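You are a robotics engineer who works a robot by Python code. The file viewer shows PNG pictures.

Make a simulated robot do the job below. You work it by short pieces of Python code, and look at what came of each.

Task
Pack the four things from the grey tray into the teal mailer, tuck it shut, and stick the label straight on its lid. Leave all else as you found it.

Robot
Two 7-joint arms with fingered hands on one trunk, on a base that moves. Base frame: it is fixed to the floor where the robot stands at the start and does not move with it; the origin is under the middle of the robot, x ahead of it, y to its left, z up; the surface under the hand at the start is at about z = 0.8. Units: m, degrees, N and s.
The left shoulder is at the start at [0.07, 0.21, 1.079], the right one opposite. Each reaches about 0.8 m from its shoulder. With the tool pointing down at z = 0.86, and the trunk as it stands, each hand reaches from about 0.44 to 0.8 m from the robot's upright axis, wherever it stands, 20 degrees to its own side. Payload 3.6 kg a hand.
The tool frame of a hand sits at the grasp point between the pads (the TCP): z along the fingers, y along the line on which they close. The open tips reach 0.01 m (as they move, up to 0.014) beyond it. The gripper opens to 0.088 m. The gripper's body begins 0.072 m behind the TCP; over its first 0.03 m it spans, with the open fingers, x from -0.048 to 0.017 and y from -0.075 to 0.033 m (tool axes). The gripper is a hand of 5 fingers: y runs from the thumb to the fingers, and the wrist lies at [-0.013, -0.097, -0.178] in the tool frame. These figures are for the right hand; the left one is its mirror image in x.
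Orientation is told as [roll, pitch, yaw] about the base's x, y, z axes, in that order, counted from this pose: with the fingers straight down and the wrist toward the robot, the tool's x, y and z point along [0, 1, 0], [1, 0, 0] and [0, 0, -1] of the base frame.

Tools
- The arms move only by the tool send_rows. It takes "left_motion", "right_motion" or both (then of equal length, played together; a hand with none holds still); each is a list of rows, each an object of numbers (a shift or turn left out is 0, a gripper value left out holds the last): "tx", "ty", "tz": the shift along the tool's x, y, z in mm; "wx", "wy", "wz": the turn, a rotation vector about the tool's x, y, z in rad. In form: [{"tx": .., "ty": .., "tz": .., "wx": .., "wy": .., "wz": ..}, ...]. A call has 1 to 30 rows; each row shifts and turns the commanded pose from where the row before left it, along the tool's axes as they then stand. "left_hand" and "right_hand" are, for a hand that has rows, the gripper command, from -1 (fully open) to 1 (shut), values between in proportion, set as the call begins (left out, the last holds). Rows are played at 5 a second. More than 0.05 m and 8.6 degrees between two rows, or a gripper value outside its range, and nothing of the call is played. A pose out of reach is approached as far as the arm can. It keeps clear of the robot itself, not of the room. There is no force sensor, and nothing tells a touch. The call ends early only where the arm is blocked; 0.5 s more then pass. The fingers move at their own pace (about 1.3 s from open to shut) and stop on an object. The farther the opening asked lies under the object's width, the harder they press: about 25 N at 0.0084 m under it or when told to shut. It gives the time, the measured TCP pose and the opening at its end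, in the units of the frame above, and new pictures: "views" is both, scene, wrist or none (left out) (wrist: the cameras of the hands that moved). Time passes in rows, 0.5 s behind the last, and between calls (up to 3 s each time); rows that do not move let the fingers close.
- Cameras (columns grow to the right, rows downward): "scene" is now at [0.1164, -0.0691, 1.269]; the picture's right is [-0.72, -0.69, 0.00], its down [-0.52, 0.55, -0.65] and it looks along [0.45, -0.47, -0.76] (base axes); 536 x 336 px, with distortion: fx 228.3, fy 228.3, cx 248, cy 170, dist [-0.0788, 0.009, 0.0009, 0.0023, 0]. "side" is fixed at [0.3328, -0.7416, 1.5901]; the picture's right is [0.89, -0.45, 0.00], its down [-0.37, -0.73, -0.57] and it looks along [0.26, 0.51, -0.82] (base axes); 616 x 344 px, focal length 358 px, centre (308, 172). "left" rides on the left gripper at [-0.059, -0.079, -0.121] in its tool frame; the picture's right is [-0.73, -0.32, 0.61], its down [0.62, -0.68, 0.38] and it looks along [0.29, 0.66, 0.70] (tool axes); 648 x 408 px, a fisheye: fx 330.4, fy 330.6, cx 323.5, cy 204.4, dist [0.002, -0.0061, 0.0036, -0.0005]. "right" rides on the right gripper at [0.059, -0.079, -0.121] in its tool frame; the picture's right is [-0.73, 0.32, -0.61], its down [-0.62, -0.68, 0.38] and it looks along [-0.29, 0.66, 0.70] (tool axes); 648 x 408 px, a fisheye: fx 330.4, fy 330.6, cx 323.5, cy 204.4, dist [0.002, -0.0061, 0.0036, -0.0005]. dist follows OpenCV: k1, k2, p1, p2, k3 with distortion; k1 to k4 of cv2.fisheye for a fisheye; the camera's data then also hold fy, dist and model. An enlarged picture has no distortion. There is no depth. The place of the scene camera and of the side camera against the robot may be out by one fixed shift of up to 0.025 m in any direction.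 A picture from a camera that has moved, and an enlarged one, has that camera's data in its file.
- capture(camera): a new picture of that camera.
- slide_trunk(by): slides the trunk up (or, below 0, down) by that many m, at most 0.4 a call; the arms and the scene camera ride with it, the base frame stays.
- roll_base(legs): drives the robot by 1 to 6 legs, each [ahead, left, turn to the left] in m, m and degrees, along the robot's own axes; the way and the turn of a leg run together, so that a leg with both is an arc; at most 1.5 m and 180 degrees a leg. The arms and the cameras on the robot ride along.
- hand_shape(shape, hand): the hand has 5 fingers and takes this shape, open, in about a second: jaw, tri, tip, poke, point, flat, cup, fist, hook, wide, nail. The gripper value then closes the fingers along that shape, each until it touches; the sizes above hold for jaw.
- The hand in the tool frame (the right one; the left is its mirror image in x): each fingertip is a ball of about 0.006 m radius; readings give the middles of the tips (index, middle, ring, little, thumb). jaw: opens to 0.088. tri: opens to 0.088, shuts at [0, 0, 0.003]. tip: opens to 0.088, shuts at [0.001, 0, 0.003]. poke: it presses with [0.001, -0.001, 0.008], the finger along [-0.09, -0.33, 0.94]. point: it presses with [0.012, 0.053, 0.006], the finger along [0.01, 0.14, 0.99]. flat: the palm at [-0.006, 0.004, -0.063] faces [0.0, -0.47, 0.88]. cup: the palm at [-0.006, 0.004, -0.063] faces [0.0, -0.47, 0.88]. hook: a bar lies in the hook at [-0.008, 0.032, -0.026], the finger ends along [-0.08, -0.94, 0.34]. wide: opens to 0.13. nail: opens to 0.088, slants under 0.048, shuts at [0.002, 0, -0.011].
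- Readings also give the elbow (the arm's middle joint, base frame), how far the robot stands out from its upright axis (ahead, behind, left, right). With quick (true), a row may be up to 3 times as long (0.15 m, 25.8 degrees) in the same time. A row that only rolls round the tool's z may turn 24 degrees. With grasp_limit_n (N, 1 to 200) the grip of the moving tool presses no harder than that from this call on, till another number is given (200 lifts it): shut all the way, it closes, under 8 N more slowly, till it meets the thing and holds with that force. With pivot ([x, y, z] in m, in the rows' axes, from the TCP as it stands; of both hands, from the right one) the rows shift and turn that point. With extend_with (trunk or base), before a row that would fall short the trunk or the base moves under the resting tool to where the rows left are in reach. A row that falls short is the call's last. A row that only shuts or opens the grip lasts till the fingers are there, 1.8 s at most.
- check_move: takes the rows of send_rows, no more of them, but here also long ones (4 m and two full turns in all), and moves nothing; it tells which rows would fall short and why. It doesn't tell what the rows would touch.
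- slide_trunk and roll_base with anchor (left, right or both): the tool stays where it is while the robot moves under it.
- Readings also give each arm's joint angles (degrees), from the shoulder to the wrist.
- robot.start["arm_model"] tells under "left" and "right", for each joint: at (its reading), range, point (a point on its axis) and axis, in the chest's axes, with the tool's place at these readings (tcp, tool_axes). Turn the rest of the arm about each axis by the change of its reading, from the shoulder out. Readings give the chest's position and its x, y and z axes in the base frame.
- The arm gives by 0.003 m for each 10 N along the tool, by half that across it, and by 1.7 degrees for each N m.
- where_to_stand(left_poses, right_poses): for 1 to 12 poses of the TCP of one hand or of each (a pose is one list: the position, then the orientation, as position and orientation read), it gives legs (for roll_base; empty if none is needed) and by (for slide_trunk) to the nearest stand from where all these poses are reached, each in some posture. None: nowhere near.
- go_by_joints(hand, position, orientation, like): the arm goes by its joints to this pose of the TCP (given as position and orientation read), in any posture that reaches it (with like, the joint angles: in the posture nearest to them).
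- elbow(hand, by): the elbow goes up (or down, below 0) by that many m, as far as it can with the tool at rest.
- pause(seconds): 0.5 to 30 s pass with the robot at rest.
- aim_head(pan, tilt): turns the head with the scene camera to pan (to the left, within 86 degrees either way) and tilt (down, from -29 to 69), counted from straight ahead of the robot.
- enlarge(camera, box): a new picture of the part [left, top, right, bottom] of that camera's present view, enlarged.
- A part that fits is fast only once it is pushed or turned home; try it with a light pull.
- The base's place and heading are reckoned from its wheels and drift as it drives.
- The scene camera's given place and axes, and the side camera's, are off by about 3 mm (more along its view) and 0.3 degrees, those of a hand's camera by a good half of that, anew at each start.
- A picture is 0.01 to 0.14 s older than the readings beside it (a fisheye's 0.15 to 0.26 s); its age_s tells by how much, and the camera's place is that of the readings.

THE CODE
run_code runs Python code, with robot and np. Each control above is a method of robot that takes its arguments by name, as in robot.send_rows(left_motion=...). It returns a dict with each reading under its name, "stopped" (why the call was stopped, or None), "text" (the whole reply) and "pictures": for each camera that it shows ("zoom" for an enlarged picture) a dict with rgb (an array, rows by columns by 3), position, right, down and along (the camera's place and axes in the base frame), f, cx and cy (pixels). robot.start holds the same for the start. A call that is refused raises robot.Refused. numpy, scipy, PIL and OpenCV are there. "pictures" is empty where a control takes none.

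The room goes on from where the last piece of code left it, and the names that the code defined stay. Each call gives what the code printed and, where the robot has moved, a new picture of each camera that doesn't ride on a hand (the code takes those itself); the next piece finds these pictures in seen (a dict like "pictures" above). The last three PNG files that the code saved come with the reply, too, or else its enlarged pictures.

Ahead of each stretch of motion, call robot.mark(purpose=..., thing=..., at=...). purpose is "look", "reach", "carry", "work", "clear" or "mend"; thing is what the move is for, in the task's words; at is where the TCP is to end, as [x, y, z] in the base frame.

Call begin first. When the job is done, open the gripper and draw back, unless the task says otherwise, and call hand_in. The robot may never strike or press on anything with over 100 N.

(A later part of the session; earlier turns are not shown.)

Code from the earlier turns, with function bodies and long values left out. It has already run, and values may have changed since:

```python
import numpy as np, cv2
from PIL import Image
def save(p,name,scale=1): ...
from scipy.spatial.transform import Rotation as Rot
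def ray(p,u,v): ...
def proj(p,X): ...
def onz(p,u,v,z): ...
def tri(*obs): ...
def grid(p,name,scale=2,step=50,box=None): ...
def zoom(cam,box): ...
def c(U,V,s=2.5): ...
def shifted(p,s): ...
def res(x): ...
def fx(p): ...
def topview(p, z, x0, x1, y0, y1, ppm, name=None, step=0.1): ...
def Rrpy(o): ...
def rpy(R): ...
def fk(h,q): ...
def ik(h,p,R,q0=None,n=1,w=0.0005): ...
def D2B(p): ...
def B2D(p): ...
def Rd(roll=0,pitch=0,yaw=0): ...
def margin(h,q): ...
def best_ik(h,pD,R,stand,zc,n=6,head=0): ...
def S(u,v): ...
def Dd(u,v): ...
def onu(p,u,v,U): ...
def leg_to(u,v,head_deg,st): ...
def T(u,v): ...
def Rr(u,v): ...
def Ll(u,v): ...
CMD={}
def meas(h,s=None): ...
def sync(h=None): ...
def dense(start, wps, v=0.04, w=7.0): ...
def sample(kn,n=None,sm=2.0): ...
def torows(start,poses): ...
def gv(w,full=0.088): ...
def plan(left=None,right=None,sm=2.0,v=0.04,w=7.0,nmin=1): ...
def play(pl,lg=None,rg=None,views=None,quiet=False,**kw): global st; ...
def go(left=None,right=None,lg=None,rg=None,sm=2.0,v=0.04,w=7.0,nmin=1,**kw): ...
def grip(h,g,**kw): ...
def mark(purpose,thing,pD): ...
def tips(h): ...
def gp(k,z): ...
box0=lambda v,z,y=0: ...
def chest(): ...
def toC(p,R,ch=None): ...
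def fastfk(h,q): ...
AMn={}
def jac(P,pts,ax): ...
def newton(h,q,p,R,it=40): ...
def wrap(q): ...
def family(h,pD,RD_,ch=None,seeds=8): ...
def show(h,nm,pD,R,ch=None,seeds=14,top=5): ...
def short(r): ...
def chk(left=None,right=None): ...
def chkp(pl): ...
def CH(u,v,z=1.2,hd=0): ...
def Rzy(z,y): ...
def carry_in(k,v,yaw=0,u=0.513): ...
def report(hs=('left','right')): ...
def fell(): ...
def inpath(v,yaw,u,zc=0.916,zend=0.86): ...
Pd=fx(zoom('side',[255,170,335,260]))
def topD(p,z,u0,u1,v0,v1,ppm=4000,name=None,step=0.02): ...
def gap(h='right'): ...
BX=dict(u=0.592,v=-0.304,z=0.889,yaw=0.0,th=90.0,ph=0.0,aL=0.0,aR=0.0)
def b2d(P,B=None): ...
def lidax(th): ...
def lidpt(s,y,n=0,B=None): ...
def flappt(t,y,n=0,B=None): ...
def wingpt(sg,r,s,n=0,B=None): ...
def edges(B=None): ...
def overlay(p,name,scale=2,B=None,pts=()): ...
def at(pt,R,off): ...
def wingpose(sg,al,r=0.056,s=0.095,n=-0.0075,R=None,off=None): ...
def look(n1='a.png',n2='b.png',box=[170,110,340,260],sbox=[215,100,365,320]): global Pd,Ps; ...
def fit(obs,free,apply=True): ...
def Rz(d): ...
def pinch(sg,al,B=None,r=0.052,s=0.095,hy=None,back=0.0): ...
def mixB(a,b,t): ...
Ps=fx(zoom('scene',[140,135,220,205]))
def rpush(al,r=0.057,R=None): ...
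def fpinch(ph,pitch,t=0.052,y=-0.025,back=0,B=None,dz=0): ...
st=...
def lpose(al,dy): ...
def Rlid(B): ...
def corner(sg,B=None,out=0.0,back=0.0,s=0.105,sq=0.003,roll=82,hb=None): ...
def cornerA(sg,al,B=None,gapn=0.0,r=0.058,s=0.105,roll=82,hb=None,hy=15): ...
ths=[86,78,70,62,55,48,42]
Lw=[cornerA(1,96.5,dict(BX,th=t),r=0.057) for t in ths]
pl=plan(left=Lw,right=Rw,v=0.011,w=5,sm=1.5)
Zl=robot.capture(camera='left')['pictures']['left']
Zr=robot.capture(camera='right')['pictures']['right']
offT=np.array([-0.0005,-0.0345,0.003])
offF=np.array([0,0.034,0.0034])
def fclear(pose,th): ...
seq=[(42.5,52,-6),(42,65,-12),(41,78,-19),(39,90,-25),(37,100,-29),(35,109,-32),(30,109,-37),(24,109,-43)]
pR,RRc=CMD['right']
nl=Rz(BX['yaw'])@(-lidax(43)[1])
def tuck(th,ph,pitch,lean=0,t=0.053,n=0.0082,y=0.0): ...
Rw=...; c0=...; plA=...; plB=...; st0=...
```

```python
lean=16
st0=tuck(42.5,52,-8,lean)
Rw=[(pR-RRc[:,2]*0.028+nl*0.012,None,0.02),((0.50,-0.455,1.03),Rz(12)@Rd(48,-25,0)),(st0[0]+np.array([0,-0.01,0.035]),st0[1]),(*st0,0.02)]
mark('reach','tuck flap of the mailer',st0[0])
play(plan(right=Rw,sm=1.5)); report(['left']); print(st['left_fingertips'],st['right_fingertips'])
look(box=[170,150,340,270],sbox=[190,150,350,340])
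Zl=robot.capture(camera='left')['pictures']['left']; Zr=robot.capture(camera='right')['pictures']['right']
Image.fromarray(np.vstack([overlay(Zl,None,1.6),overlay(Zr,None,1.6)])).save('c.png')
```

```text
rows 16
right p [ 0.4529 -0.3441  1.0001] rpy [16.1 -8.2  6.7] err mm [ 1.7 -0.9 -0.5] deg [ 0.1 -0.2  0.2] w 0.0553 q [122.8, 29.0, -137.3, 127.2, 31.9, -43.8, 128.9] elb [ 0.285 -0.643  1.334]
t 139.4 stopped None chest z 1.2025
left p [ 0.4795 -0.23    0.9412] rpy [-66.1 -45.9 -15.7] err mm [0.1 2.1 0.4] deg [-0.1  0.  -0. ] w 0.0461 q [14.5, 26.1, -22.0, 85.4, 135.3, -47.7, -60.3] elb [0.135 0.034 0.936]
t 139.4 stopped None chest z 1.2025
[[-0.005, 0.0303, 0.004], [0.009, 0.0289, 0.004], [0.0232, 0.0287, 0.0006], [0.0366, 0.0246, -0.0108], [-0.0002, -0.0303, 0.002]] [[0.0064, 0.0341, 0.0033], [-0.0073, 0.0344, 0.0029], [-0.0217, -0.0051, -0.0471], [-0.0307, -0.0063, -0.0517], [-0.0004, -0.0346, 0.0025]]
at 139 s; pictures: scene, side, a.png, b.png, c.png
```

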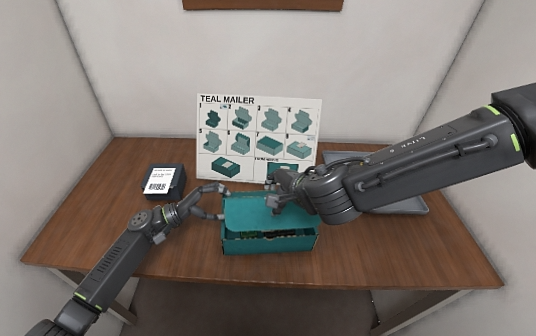

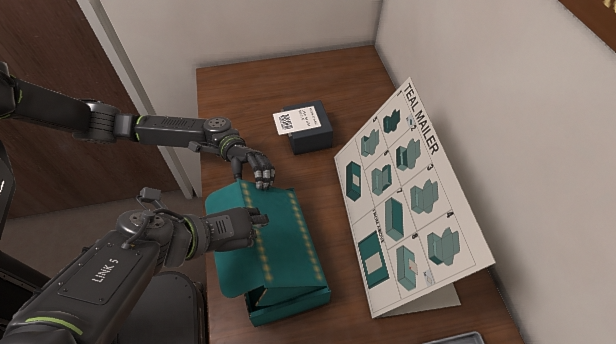

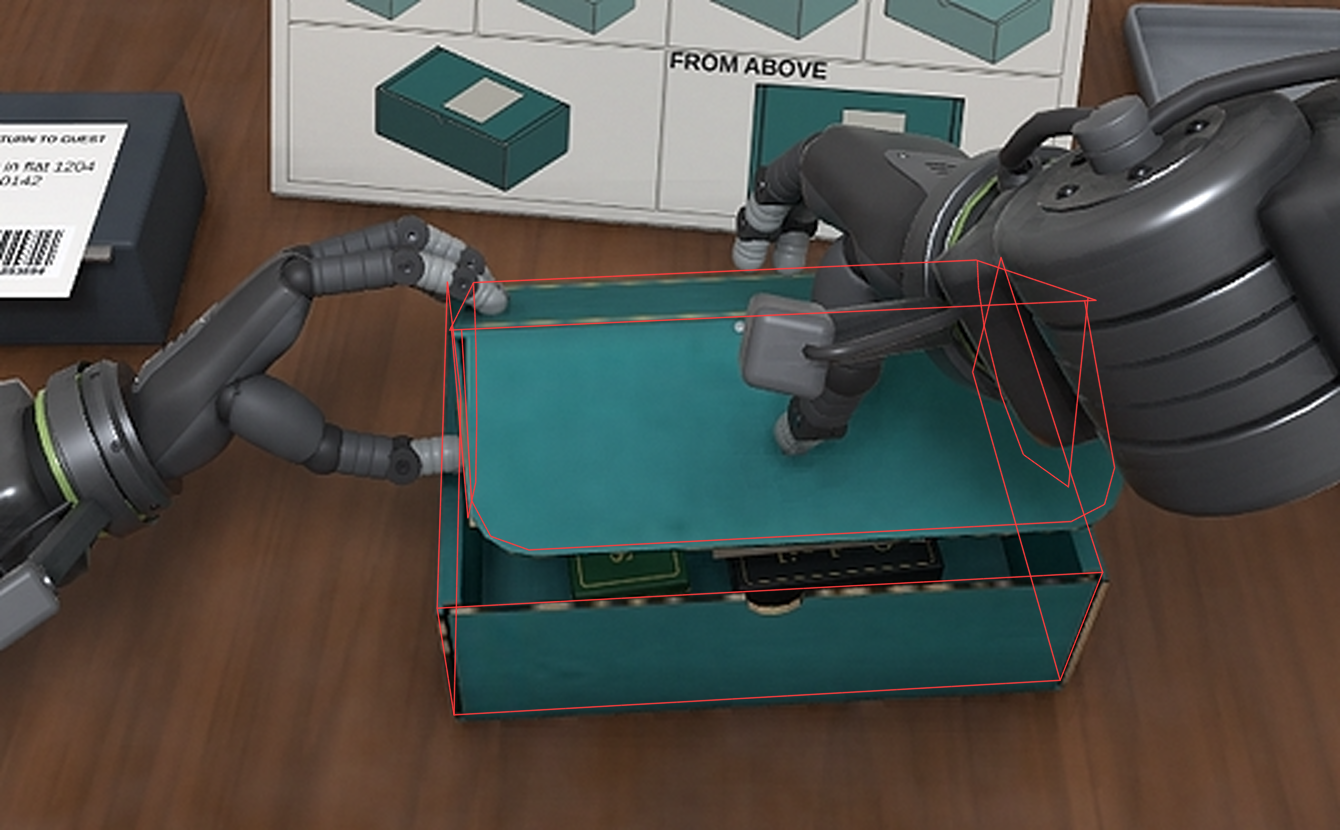

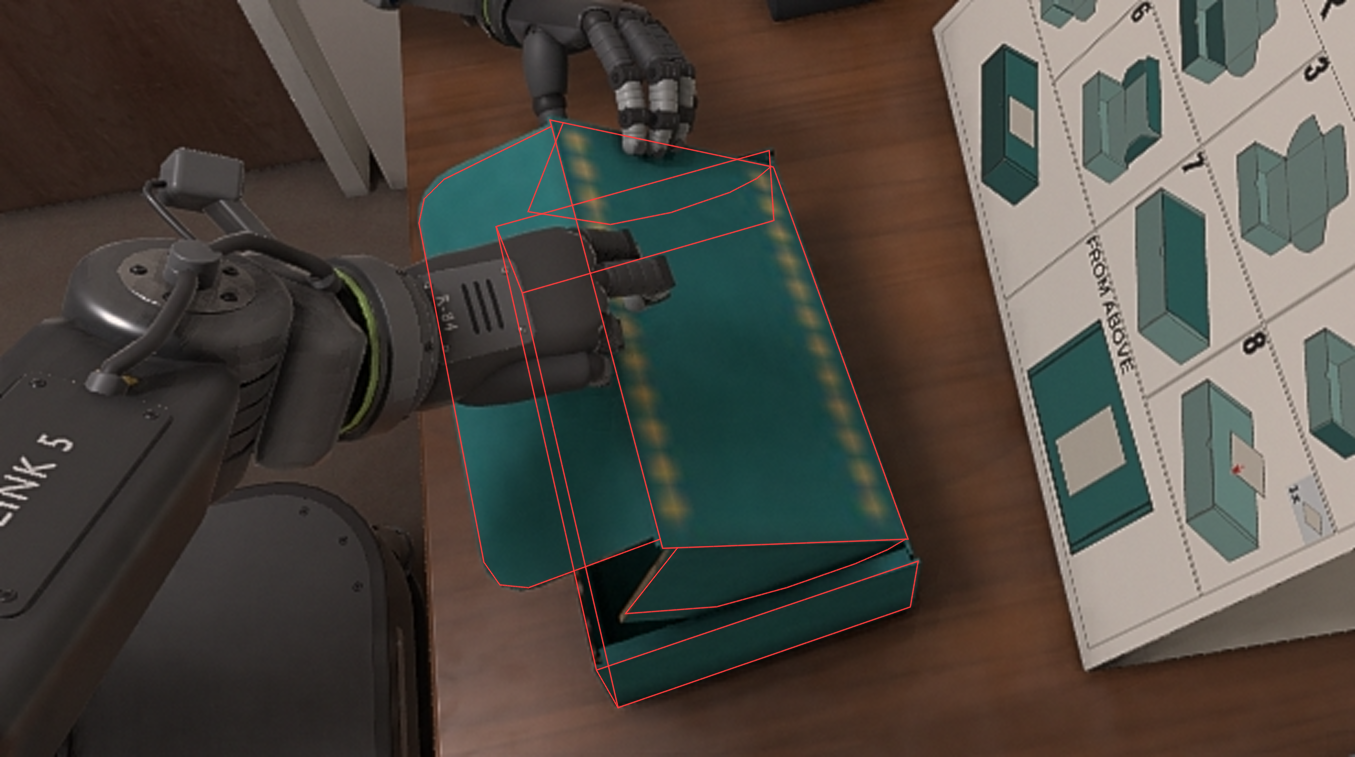

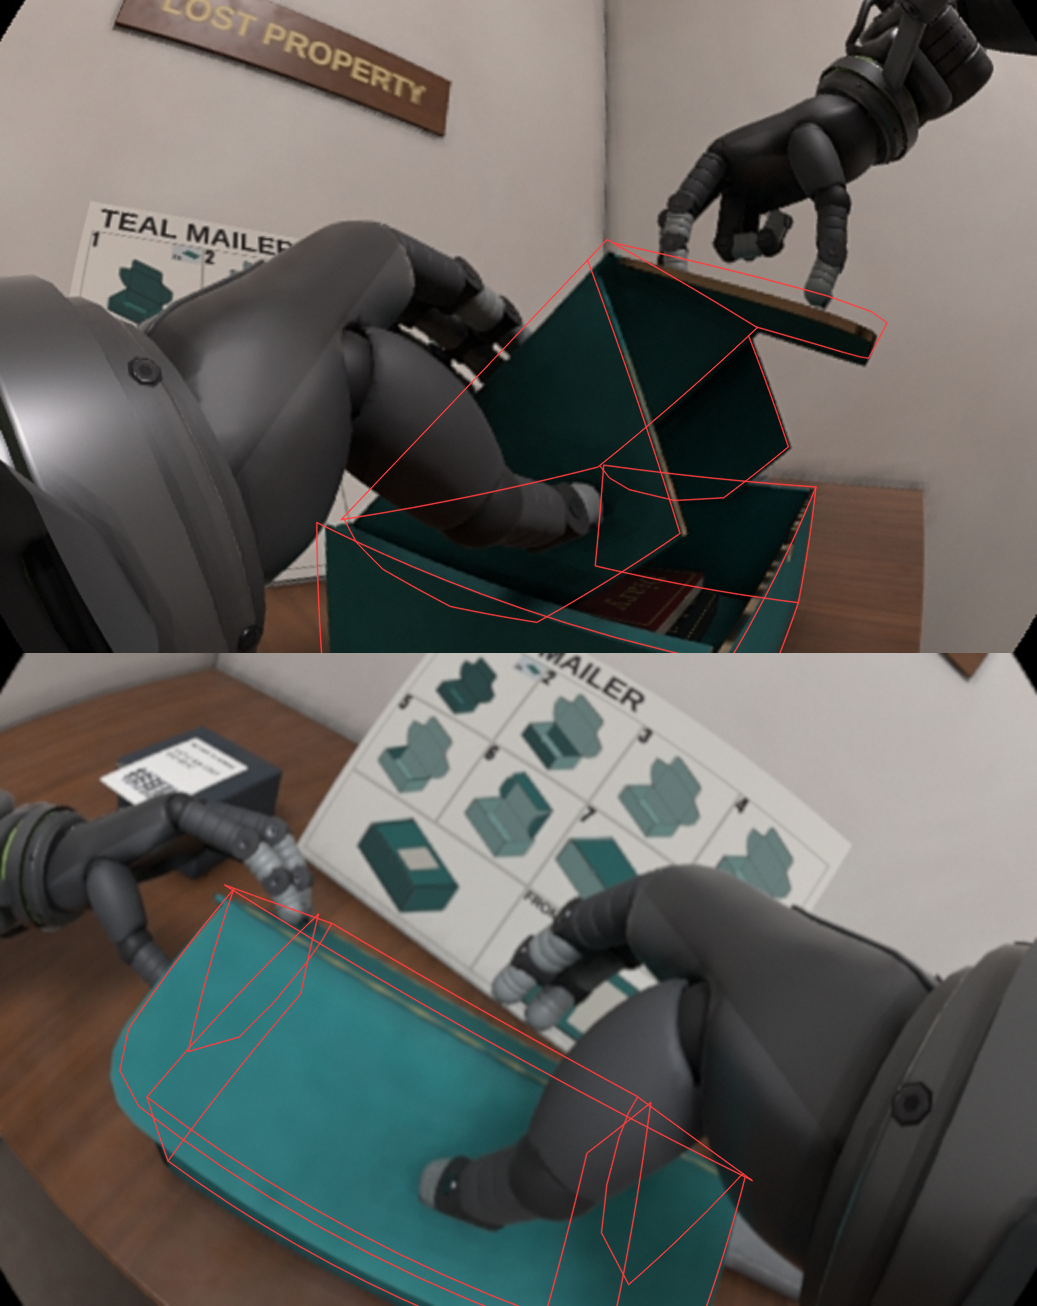

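```python
BX.update(z=0.8885,u=0.5825)
sync('right')
def rotlid(pose,dth):
    # turn a pose about the lid's hinge by dth (negative closes)
    ax=Rz(BX['yaw'])@np.array([0,1,0.]); Rm=Rot.from_rotvec(ax*np.radians(dth)).as_matrix(); o=b2d((0,0,0))
    return (o+Rm@(pose[0]-o),Rm@pose[1])
seqA=[(42,65,-13),(41,78,-21),(39,90,-27),(37,100,-31),(35,109,-34)]
Rw=[(*tuck(*s_,lean),1,1.5) for s_ in seqA]
Lw=[(*rotlid(CMD['left'],s_[0]-42.3),1,1.5) for s_ in seqA]
print(CMD['left'][0],Lw[-1][0])
pl=plan(left=Lw,right=Rw,sm=1.5)
ext={'left':pl['left']+[pl['left'][-1]]*2,'right':pl['right']+[tuck(30,109,-39,lean),tuck(24,109,-45,lean)]}
if chkp(ext):
    mark('work','tuck flap of the mailer',Rw[-1][0])
    play(pl); BX.update(th=35,ph=109); print(st['left_fingertips'],st['right_fingertips'])
look(box=[170,150,340,270],sbox=[190,150,350,340])
Zl=robot.capture(camera='left')['pictures']['left']; Zr=robot.capture(camera='right')['pictures']['right']
Image.fromarray(np.vstack([overlay(Zl,None,1.6),overlay(Zr,None,1.6)])).save('c.png')
```

```text
[ 0.4794 -0.2322  0.9408] [ 0.4736 -0.2328  0.9287]
every row is in reach
rows 9
left p [ 0.4731 -0.2322  0.929 ] rpy [-61.9 -52.6 -19.1] err mm [-0.4  0.7  0.3] deg [-0.3  0.  -0.3] w 0.0579 q [13.8, 24.0, -20.7, 83.1, 136.6, -52.0, -69.9] elb [0.133 0.025 0.93 ]
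right p [ 0.4602 -0.3423  0.9521] rpy [ 16.  -33.9   6.6] err mm [-2.2 -0.4  2.7] deg [-0.   0.1  0.1] w 0.0562 q [87.0, 38.7, -122.5, 127.7, -14.1, -69.7, 124.6] elb [ 0.292 -0.681  1.172]
t 141.7 stopped None chest z 1.1981
[[-0.0057, 0.0338, 0.0039], [0.0087, 0.0337, 0.003], [0.0227, 0.0343, 0.0009], [0.0354, 0.0341, -0.0102], [0.0, -0.0364, 0.0039]] [[0.0064, 0.0341, 0.0033], [-0.0075, 0.0328, 0.0029], [-0.0217, -0.0051, -0.0471], [-0.0307, -0.0063, -0.0517], [-0.0015, -0.0333, 0.0032]]
at 142 s; pictures: scene, side, a.png, b.png, c.png
```

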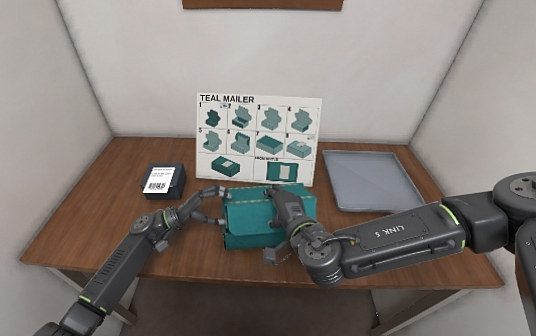

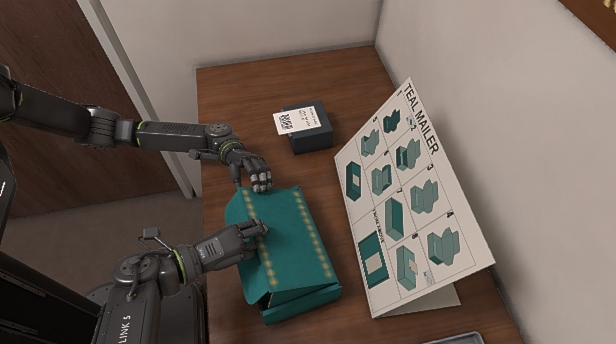

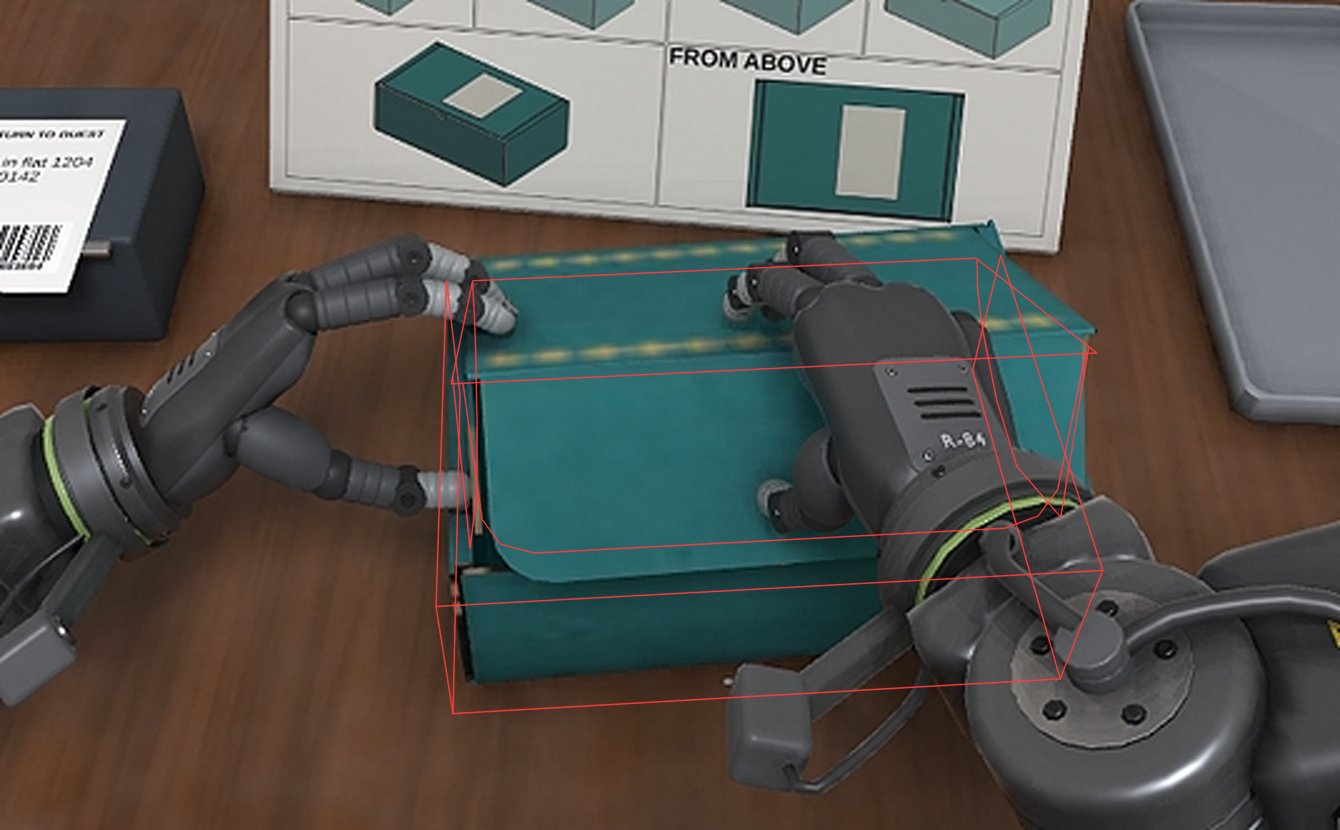

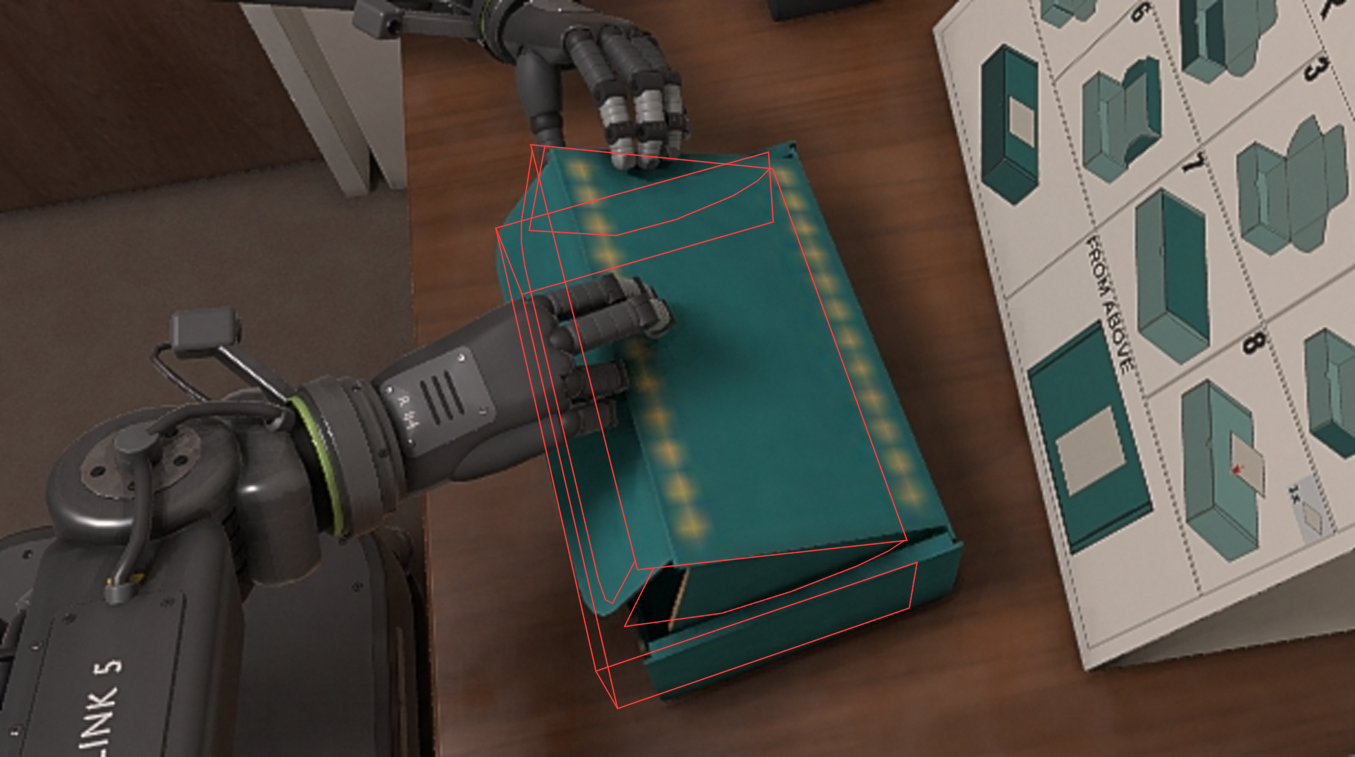

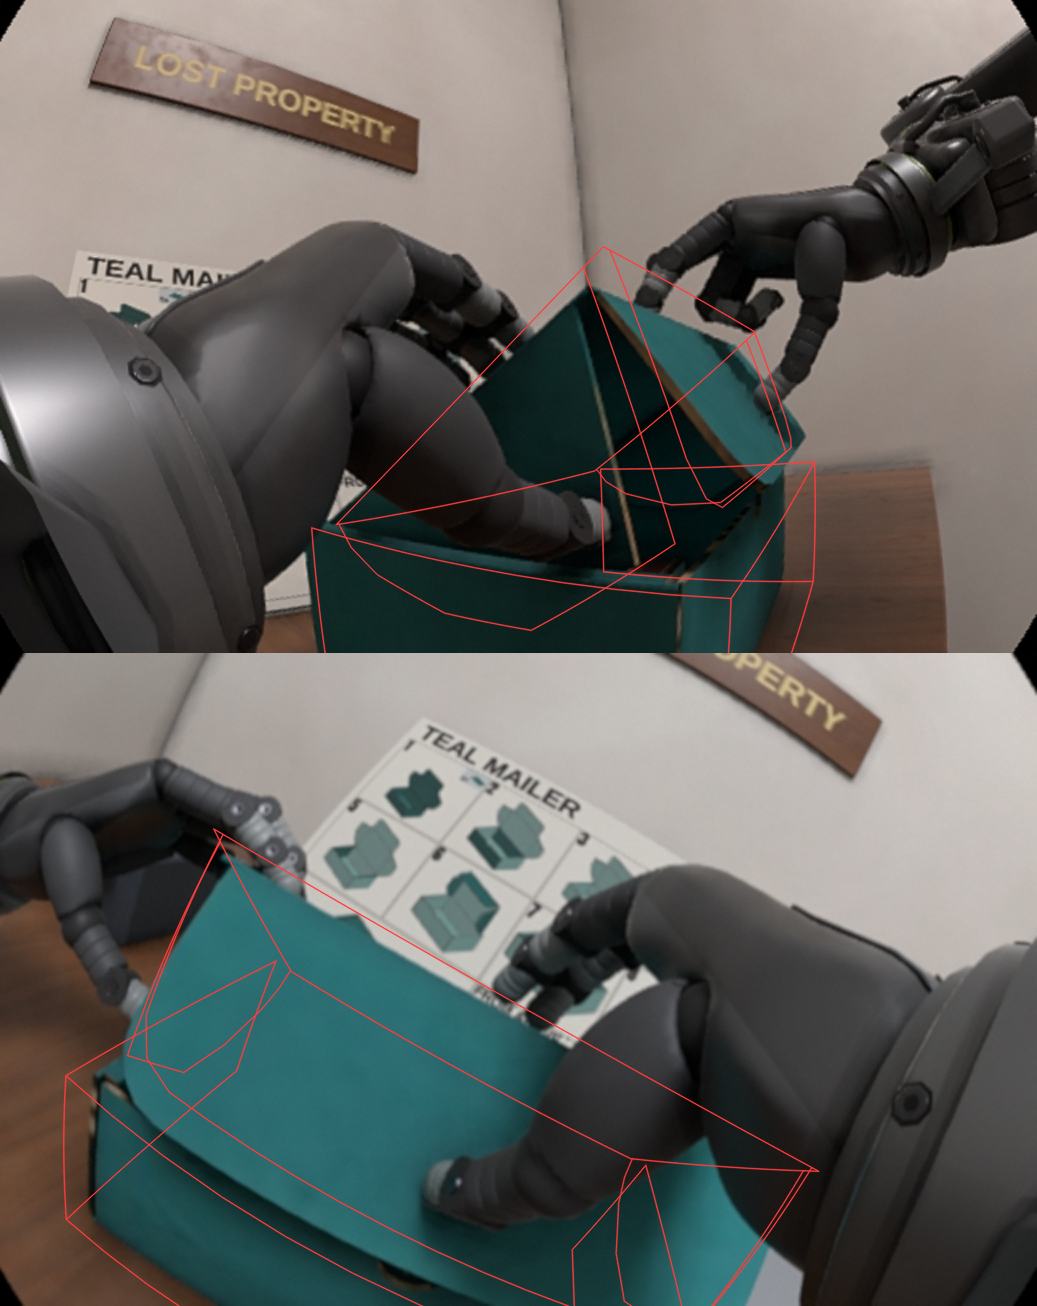

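```python
BX.update(u=0.6,th=32,ph=85)
fit([(Ps,2.5,{'FLt':(455,569),'FLb':(472,682),'lidL':(463,377),'lidR':(1096,330),'BRt':(993,222),'fL':(509,570)}),
     (Pd,2.2,{'BRb':(955,592),'BRt':(963,545),'BLt':(793,143),'FRt':(644,662),'FRb':(663,700),'lidR':(672,564),'fR':(603,614),'wRt':(670,629)}),
     (Zl,1.6,{'lidL':(589,286),'wLt':(637,566),'FLt':(678,582)}),(Zr,1.6,{'FLt':(93,1077-653),'FLb':(93,1218-653),'fL':(131,1098-653),'notch':(402,1287-653)})],['u','v','z','yaw','th','ph'])
overlay(Ps,'a.png',2.5); overlay(Pd,'b.png',2.2)
Image.fromarray(np.vstack([overlay(Zl,None,1.6),overlay(Zr,None,1.6)])).save('c.png')
rel=lambda X:((np.array(X)-b2d((0,0,0)))@Rz(BX['yaw'])).round(4)
print(rel(tips('left'))); print(rel(tips('right'))); print(rel(flappt(0.077,0)))
```

```text
{'u': 0.5998, 'v': -0.3256, 'z': 0.8883, 'yaw': 8.6583, 'th': 31.2364, 'ph': 88.5539, 'aL': 91.0, 'aR': 91.0}
{'FLt': 3.9, 'FLb': 3.0, 'lidL': 0.3, 'lidR': 4.8, 'BRt': 2.3, 'fL': 5.3, 'BRb': 4.2, 'BLt': 2.8, 'FRt': 2.2, 'FRb': 2.3, 'fR': 0.8, 'wRt': 1.7, 'wLt': 0.9, 'notch': 5.7}
[[-0.0981  0.0977  0.0695]
 [-0.086   0.0998  0.062 ]
 [-0.0737  0.1029  0.0555]
 [-0.0623  0.1147  0.0518]
 [-0.131   0.118   0.0107]]
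[[-0.1112  0.0106  0.0817]
 [-0.1108 -0.0029  0.0781]
 [-0.1679 -0.0283  0.0936]
 [-0.1703 -0.0382  0.0945]
 [-0.1662  0.0049  0.0423]]
[-0.1724 -0.      0.0145]
at 142 s; pictures: a.png, b.png, c.png
```

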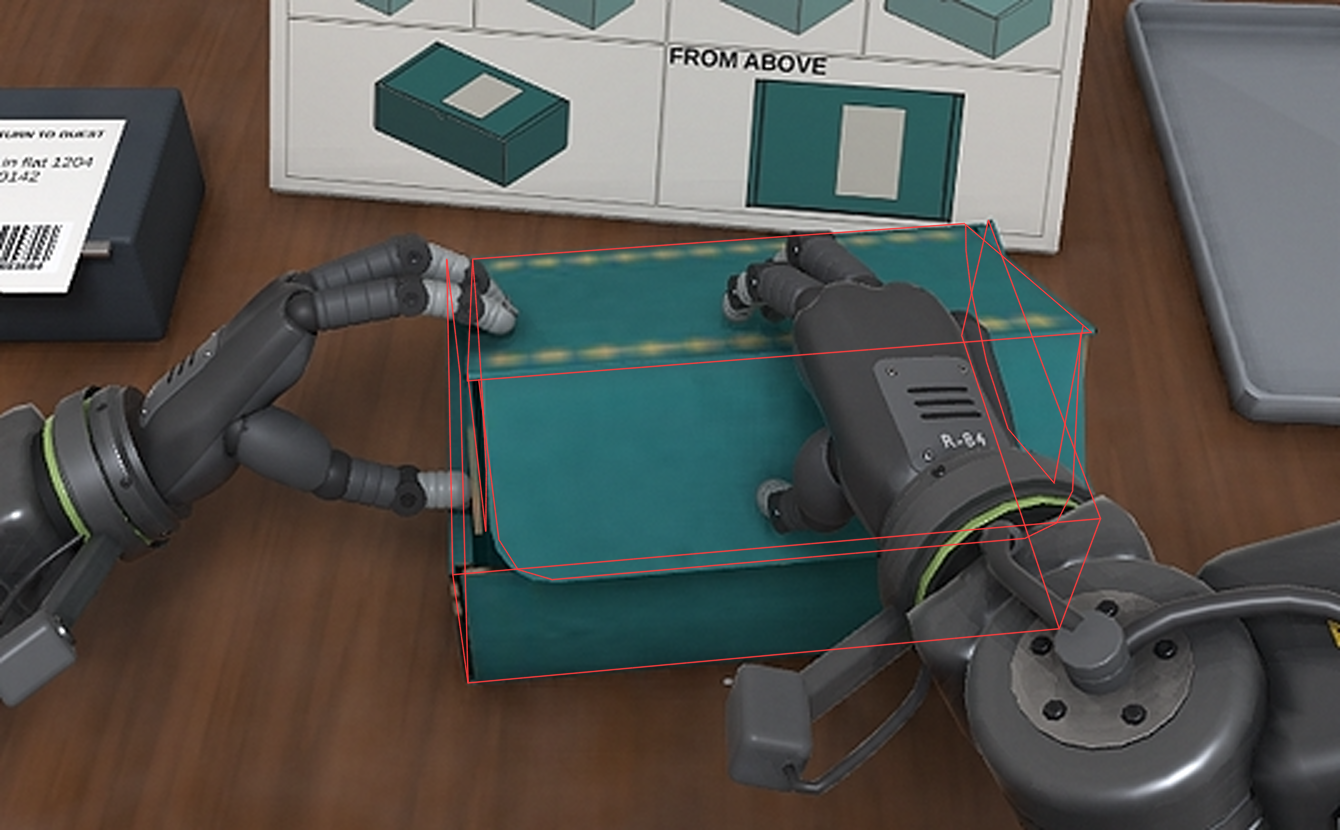

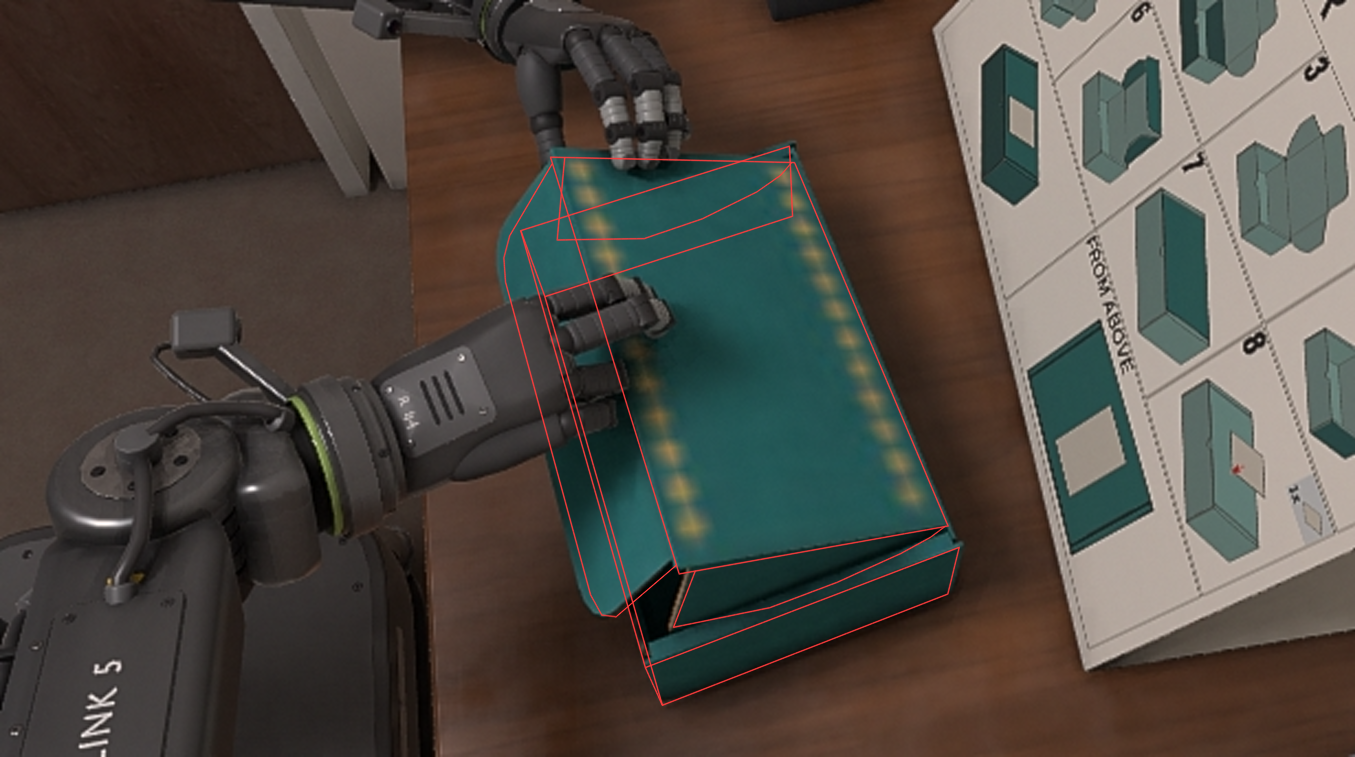

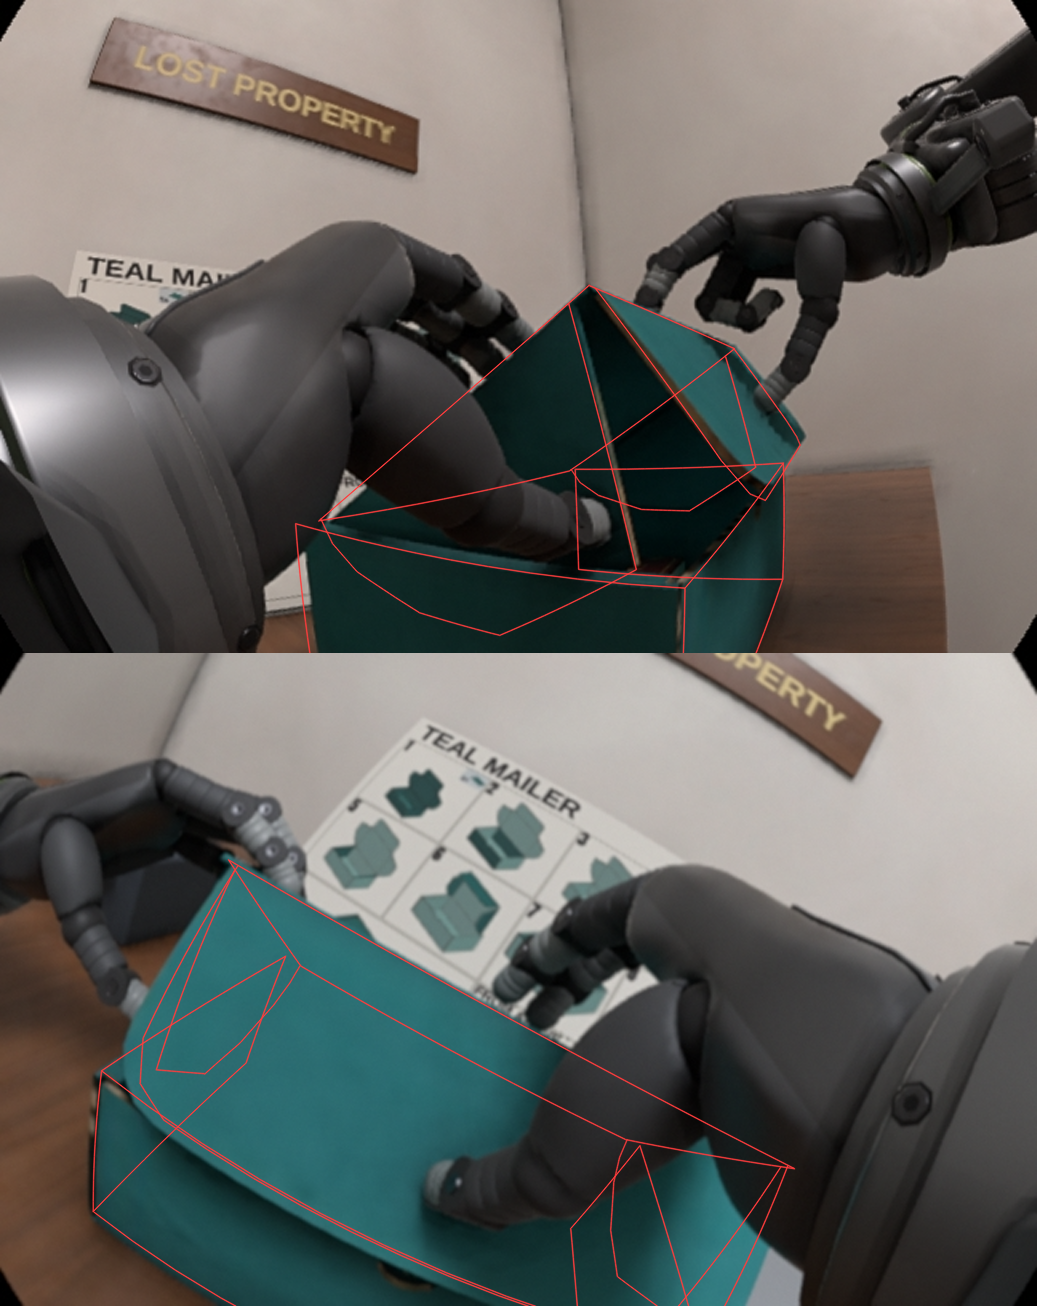

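```python
print(BX)
look()
```

```text
{'u': np.float64(0.5997510705063931), 'v': np.float64(-0.32561555856199165), 'z': np.float64(0.8882893256295099), 'yaw': np.float64(8.658265083370653), 'th': np.float64(31.236367115173497), 'ph': np.float64(88.55385796469832), 'aL': 91, 'aR': 91}
at 142 s; pictures: a.png, b.png
```

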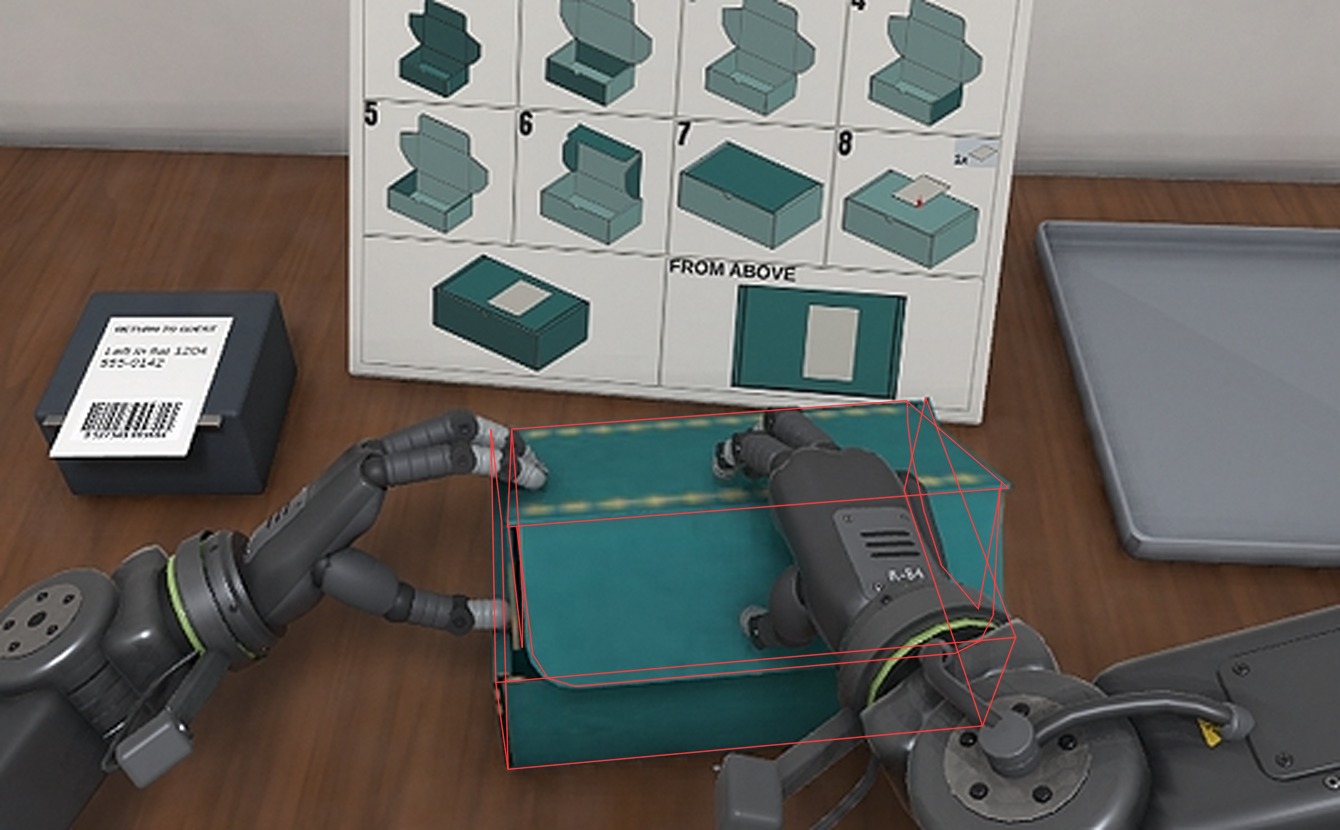

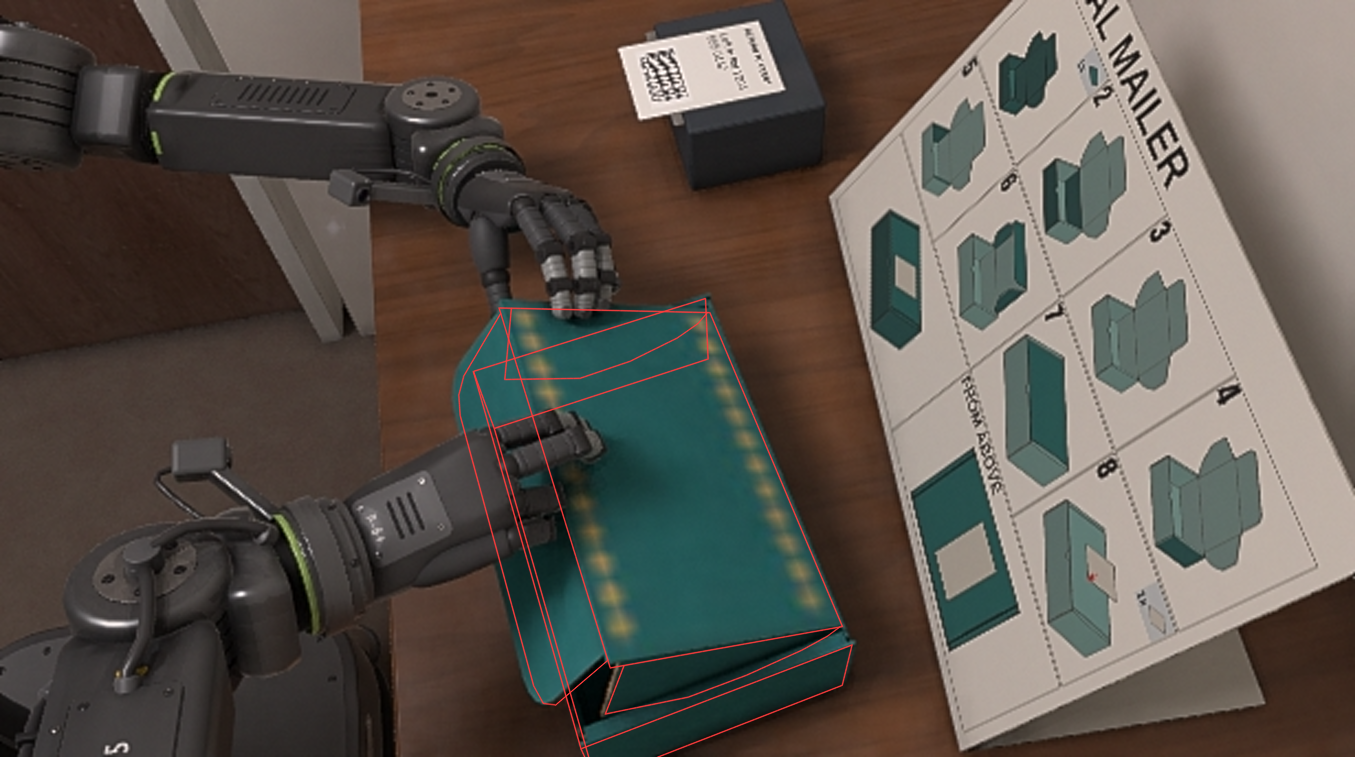

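```python
print(AMn['left']['rng'].T, AMn['right']['rng'].T)
print('offT',offT,'offF',offF)
for h in ('left','right'):
    print(h, rel(tips(h))); print(np.array(st[h+'_fingertips']))
def lidco(X,th=None):
    a,m=lidax(BX['th'] if th is None else th); r=rel(X); return np.c_[r@a,r[:,1],-(r@m)].round(4)
print(lidco(tips('right')))
for yaw,pit in [(-81,-20),(-81,-35),(-70,-20),(-55,-20),(-55,0),(-81,0)]:
    R=Rd(0,pit,yaw); show('left','yaw %d pitch %d'%(yaw,pit),b2d((0.012,0.02,-0.025)),R)
```

```text
[[ -66.  -23. -147.    2. -164.  -81. -172.]
 [ 170.  147.  147.  144.  164.   81.  172.]] [[ -66.  -23. -147.    2. -164.  -81. -172.]
 [ 170.  147.  147.  144.  164.   81.  172.]]
offT [-0.0005 -0.0345  0.003 ] offF [0.     0.034  0.0034]
left [[-0.0981  0.0977  0.0695]
 [-0.086   0.0998  0.062 ]
 [-0.0737  0.1029  0.0555]
 [-0.0623  0.1147  0.0518]
 [-0.131   0.118   0.0107]]
[[-0.0057  0.0338  0.0039]
 [ 0.0087  0.0337  0.003 ]
 [ 0.0227  0.0343  0.0009]
 [ 0.0354  0.0341 -0.0102]
 [ 0.     -0.0364  0.0039]]
right [[-0.1112  0.0106  0.0817]
 [-0.1108 -0.0029  0.0781]
 [-0.1679 -0.0283  0.0936]
 [-0.1703 -0.0382  0.0945]
 [-0.1662  0.0049  0.0423]]
[[ 0.0064  0.0341  0.0033]
 [-0.0075  0.0328  0.0029]
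 [-0.0217 -0.0051 -0.0471]
 [-0.0307 -0.0063 -0.0517]
 [-0.0015 -0.0333  0.0032]]
[[ 0.1374  0.0106  0.0122]
 [ 0.1352 -0.0029  0.0093]
 [ 0.1921 -0.0283 -0.007 ]
 [ 0.1946 -0.0382 -0.0075]
 [ 0.164   0.0049 -0.05  ]]
yaw -81 pitch -20 148
   m 22 [  77.    4. -123.   24.    2.   55.   80.] elb [ 0.33 -0.09  1.11]
   m 21 [ 70.   6. -86.  24. -39.  57.  89.] elb [ 0.33 -0.09  1.09]
   m 21 [ 70.   6. -86.  24. 142. -57. -91.] elb [ 0.33 -0.09  1.09]
   m 16 [ 62.   2. -45.  24. -81.  64.  94.] elb [ 0.32 -0.1   1.07]
   m 16 [ 62.   2. -45.  24.  99. -65. -86.] elb [ 0.32 -0.1   1.07]
yaw -81 pitch -35 out of reach
yaw -70 pitch -20 113
   m 39 [ 70.  16. -91.  48. -43.  37. 105.] elb [ 0.32 -0.03  1.09]
   m 38 [ 65.  16. -78.  48. 122. -40. -69.] elb [ 0.31 -0.03  1.07]
   m 31 [ 56.  12. -53.  48. -83.  50. 115.] elb [ 0.3  -0.05  1.04]
   m 27 [  80.   14. -119.   48.   -1.   32.   87.] elb [ 0.34 -0.04  1.13]
   m 23 [ 50.   7. -35.  48.  79. -58. -65.] elb [ 0.29 -0.07  1.02]
yaw -55 pitch -20 134
   m 45 [ 68.  22. -89.  64. 104. -20. -34.] elb [ 0.31 -0.    1.08]
   m 40 [  77.   21. -107.   64.  -47.   12.  131.] elb [ 0.32 -0.01  1.12]
   m 38 [ 48.  15. -49.  64.  72. -41. -36.] elb [ 0.28 -0.03  1.01]
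   m 32 [  43.    9.  -35.   64. -118.   48.  140.] elb [ 0.26 -0.06  0.99]
   m 27 [  83.   18. -119.   64.   -5.    9.   98.] elb [ 0.33 -0.02  1.14]
yaw -55 pitch 0 99
   m 35 [ 74.  12. -91.  52.  92. -42. -21.] elb [ 0.33 -0.05  1.11]
   m 22 [  88.    8. -124.   52.  -49.   27.  150.] elb [ 0.34 -0.07  1.17]
   m 21 [ 57.   6. -49.  52.  58. -60. -27.] elb [ 0.31 -0.08  1.04]
   m 21 [  88.    8. -126.   52.  134.  -27.  -32.] elb [ 0.34 -0.07  1.17]
   m 19 [  56.    6.  -47.   52. -124.   61.  153.] elb [ 0.3  -0.08  1.04]
yaw -81 pitch 0 150
   m 14 [ 70.  -5. -53.  16. -97.  66. 106.] elb [ 0.33 -0.14  1.11]
   m 14 [ 75.  -3. -94.  16. -54.  61. 105.] elb [ 0.33 -0.14  1.12]
   m 14 [  78.   -4. -114.   16.  147.  -59.  -78.] elb [ 0.33 -0.14  1.12]
   m 13 [ 72.  -4. -73.  16. 104. -63. -74.] elb [ 0.33 -0.14  1.11]
   m 12 [  80.   -6. -134.   16.  -10.   57.   99.] elb [ 0.33 -0.14  1.13]
at 142 s; pictures: none, as the robot has not moved
```

```python
def Rback(pit,lean,dy=0): return Rz(BX['yaw'])@Rot.from_euler('y',-lean,degrees=True).as_matrix()@Rd(0,pit,-90+dy)
offI=np.array([-0.005,0.049,0.002])
for yi,pit,lean in [(0.005,-15,8),(0.005,-10,12),(0.005,-20,12),(0.012,-15,15),(0.005,-15,20)]:
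    R=Rback(pit,lean,2); P=at(b2d((0.018,yi,-0.022)),R,offI)
    print('idx',rel(P[0]+R@offI),'thumb',rel(P[0]+R@[0,-0.05,0.001]),'cam',rel(P[0]+R@[-0.059,-0.079,-0.121]),'wrist',rel(P[0]+R@[0.013,-0.097,-0.178]),'rpy',rpy(R).round())
    show('left','yi %.3f pit %d lean %d'%(yi,pit,lean),*P,top=3)
print(st['text'])
pl_=robot.capture(camera='left')['pictures']['left']; pr_=robot.capture(camera='right')['pictures']['right']
Image.fromarray(np.vstack([overlay(pl_,None,1.6),overlay(pr_,None,1.6)])).save('c.png')
```

```text
idx [ 0.018  0.005 -0.022] thumb [ 0.0231  0.101  -0.0462] cam [-0.0527  0.1585  0.0546] wrist [0.0104 0.1931 0.1143] rpy [  8. -15. -81.]
yi 0.005 pit -15 lean 8 105
   m 39 [  74.   16. -101.   43.  -32.   42.   89.] elb [ 0.33 -0.03  1.11]
   m 34 [ 68.  16. -85.  43. 129. -46. -85.] elb [ 0.32 -0.03  1.09]
   m 28 [ 61.  14. -63.  43. -73.  53. 100.] elb [ 0.31 -0.04  1.06]
idx [ 0.018  0.005 -0.022] thumb [ 0.0229  0.1028 -0.0375] cam [-0.0604  0.1504  0.0625] wrist [-0.002   0.1806  0.1291] rpy [ 12. -10. -81.]
yi 0.005 pit -10 lean 12 99
   m 41 [ 73.  19. -93.  51. -54.  38. 103.] elb [ 0.32 -0.02  1.11]
   m 41 [ 72.  19. -91.  51. 123. -39. -76.] elb [ 0.32 -0.02  1.1 ]
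   m 25 [ 56.  14. -51.  51. -96.  56. 109.] elb [ 0.3  -0.04  1.04]
idx [ 0.018  0.005 -0.022] thumb [ 0.0265  0.0985 -0.0538] cam [-0.0553  0.1654  0.0358] wrist [0.004  0.2043 0.0969] rpy [ 13. -20. -84.]
yi 0.005 pit -20 lean 12 115
   m 41 [ 71.  18. -98.  44. -27.  40.  79.] elb [ 0.32 -0.02  1.1 ]
   m 36 [ 63.  18. -76.  44. 128. -45. -92.] elb [ 0.31 -0.02  1.07]
   m 31 [ 58.  16. -61.  44. -69.  50.  92.] elb [ 0.3  -0.03  1.05]
idx [ 0.018  0.012 -0.022] thumb [ 0.026   0.108  -0.0454] cam [-0.0615  0.1655  0.0454] wrist [-0.0062  0.2001  0.1124] rpy [ 16. -15. -83.]
yi 0.012 pit -15 lean 15 105
   m 44 [ 71.  22. -93.  53. -45.  36.  91.] elb [ 0.32 -0.    1.1 ]
   m 41 [ 66.  21. -81.  53. 121. -39. -84.] elb [ 0.31 -0.01  1.08]
   m 29 [ 54.  16. -52.  53. -88.  52. 101.] elb [ 0.29 -0.02  1.03]
idx [ 0.018  0.005 -0.022] thumb [ 0.028   0.101  -0.0446] cam [-0.0671  0.1585  0.0382] wrist [-0.0178  0.1931  0.1098] rpy [ 21. -15. -85.]
yi 0.005 pit -15 lean 20 114
   m 45 [ 69.  23. -90.  57. -52.  31.  92.] elb [0.31 0.   1.09]
   m 45 [ 65.  22. -82.  57. 118. -34. -84.] elb [0.31 0.   1.08]
   m 31 [ 51.  16. -49.  57. -94.  49. 101.] elb [ 0.28 -0.03  1.02]
t: 141.7
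left_position: [0.3969, -0.3467, 0.929]
left_orientation: [-61.9, -52.6, -34.1]
left_width: 0.0579
left_shape: jaw
left_fingertips: [[-0.0057, 0.0338, 0.0039], [0.0087, 0.0337, 0.003], [0.0227, 0.0343, 0.0009], [0.0354, 0.0341, -0.0102], [0.0, -0.0364, 0.0039]]
left_joint angles: [13.8, 24.0, -20.7, 83.1, 136.6, -52.0, -69.9]
left_elbow: [0.1346, -0.0102, 0.9295]
right_position: [0.3559, -0.4497, 0.9521]
right_orientation: [16.0, -33.9, -8.4]
right_width: 0.0562
right_shape: tri
right_fingertips: [[0.0064, 0.0341, 0.0033], [-0.0075, 0.0328, 0.0029], [-0.0217, -0.0051, -0.0471], [-0.0307, -0.0063, -0.0517], [-0.0015, -0.0333, 0.0032]]
right_joint angles: [87.0, 38.7, -122.5, 127.7, -14.1, -69.7, 124.6]
right_elbow: [0.1062, -0.7333, 1.1715]
left joints allow a turn about the tool's z of: [40.0, -110.0]
right joints allow a turn about the tool's z of: [10.0, -320.0]
trunk travel left (down, up): [-0.737, 0.203]
robot x, y, heading: [-0.1083, -0.2825, -15.1]
stands out: [0.56, 0.267, 0.396, 0.457]
chest position: [-0.1078, -0.2826, 1.1981]
chest axes: [[0.9659, -0.2589, -0.0008], [0.2589, 0.9659, 0.0001], [0.0008, -0.0003, 1.0]]
head pan, tilt: [3.1, 43.0]
at 142 s; pictures: c.png
```

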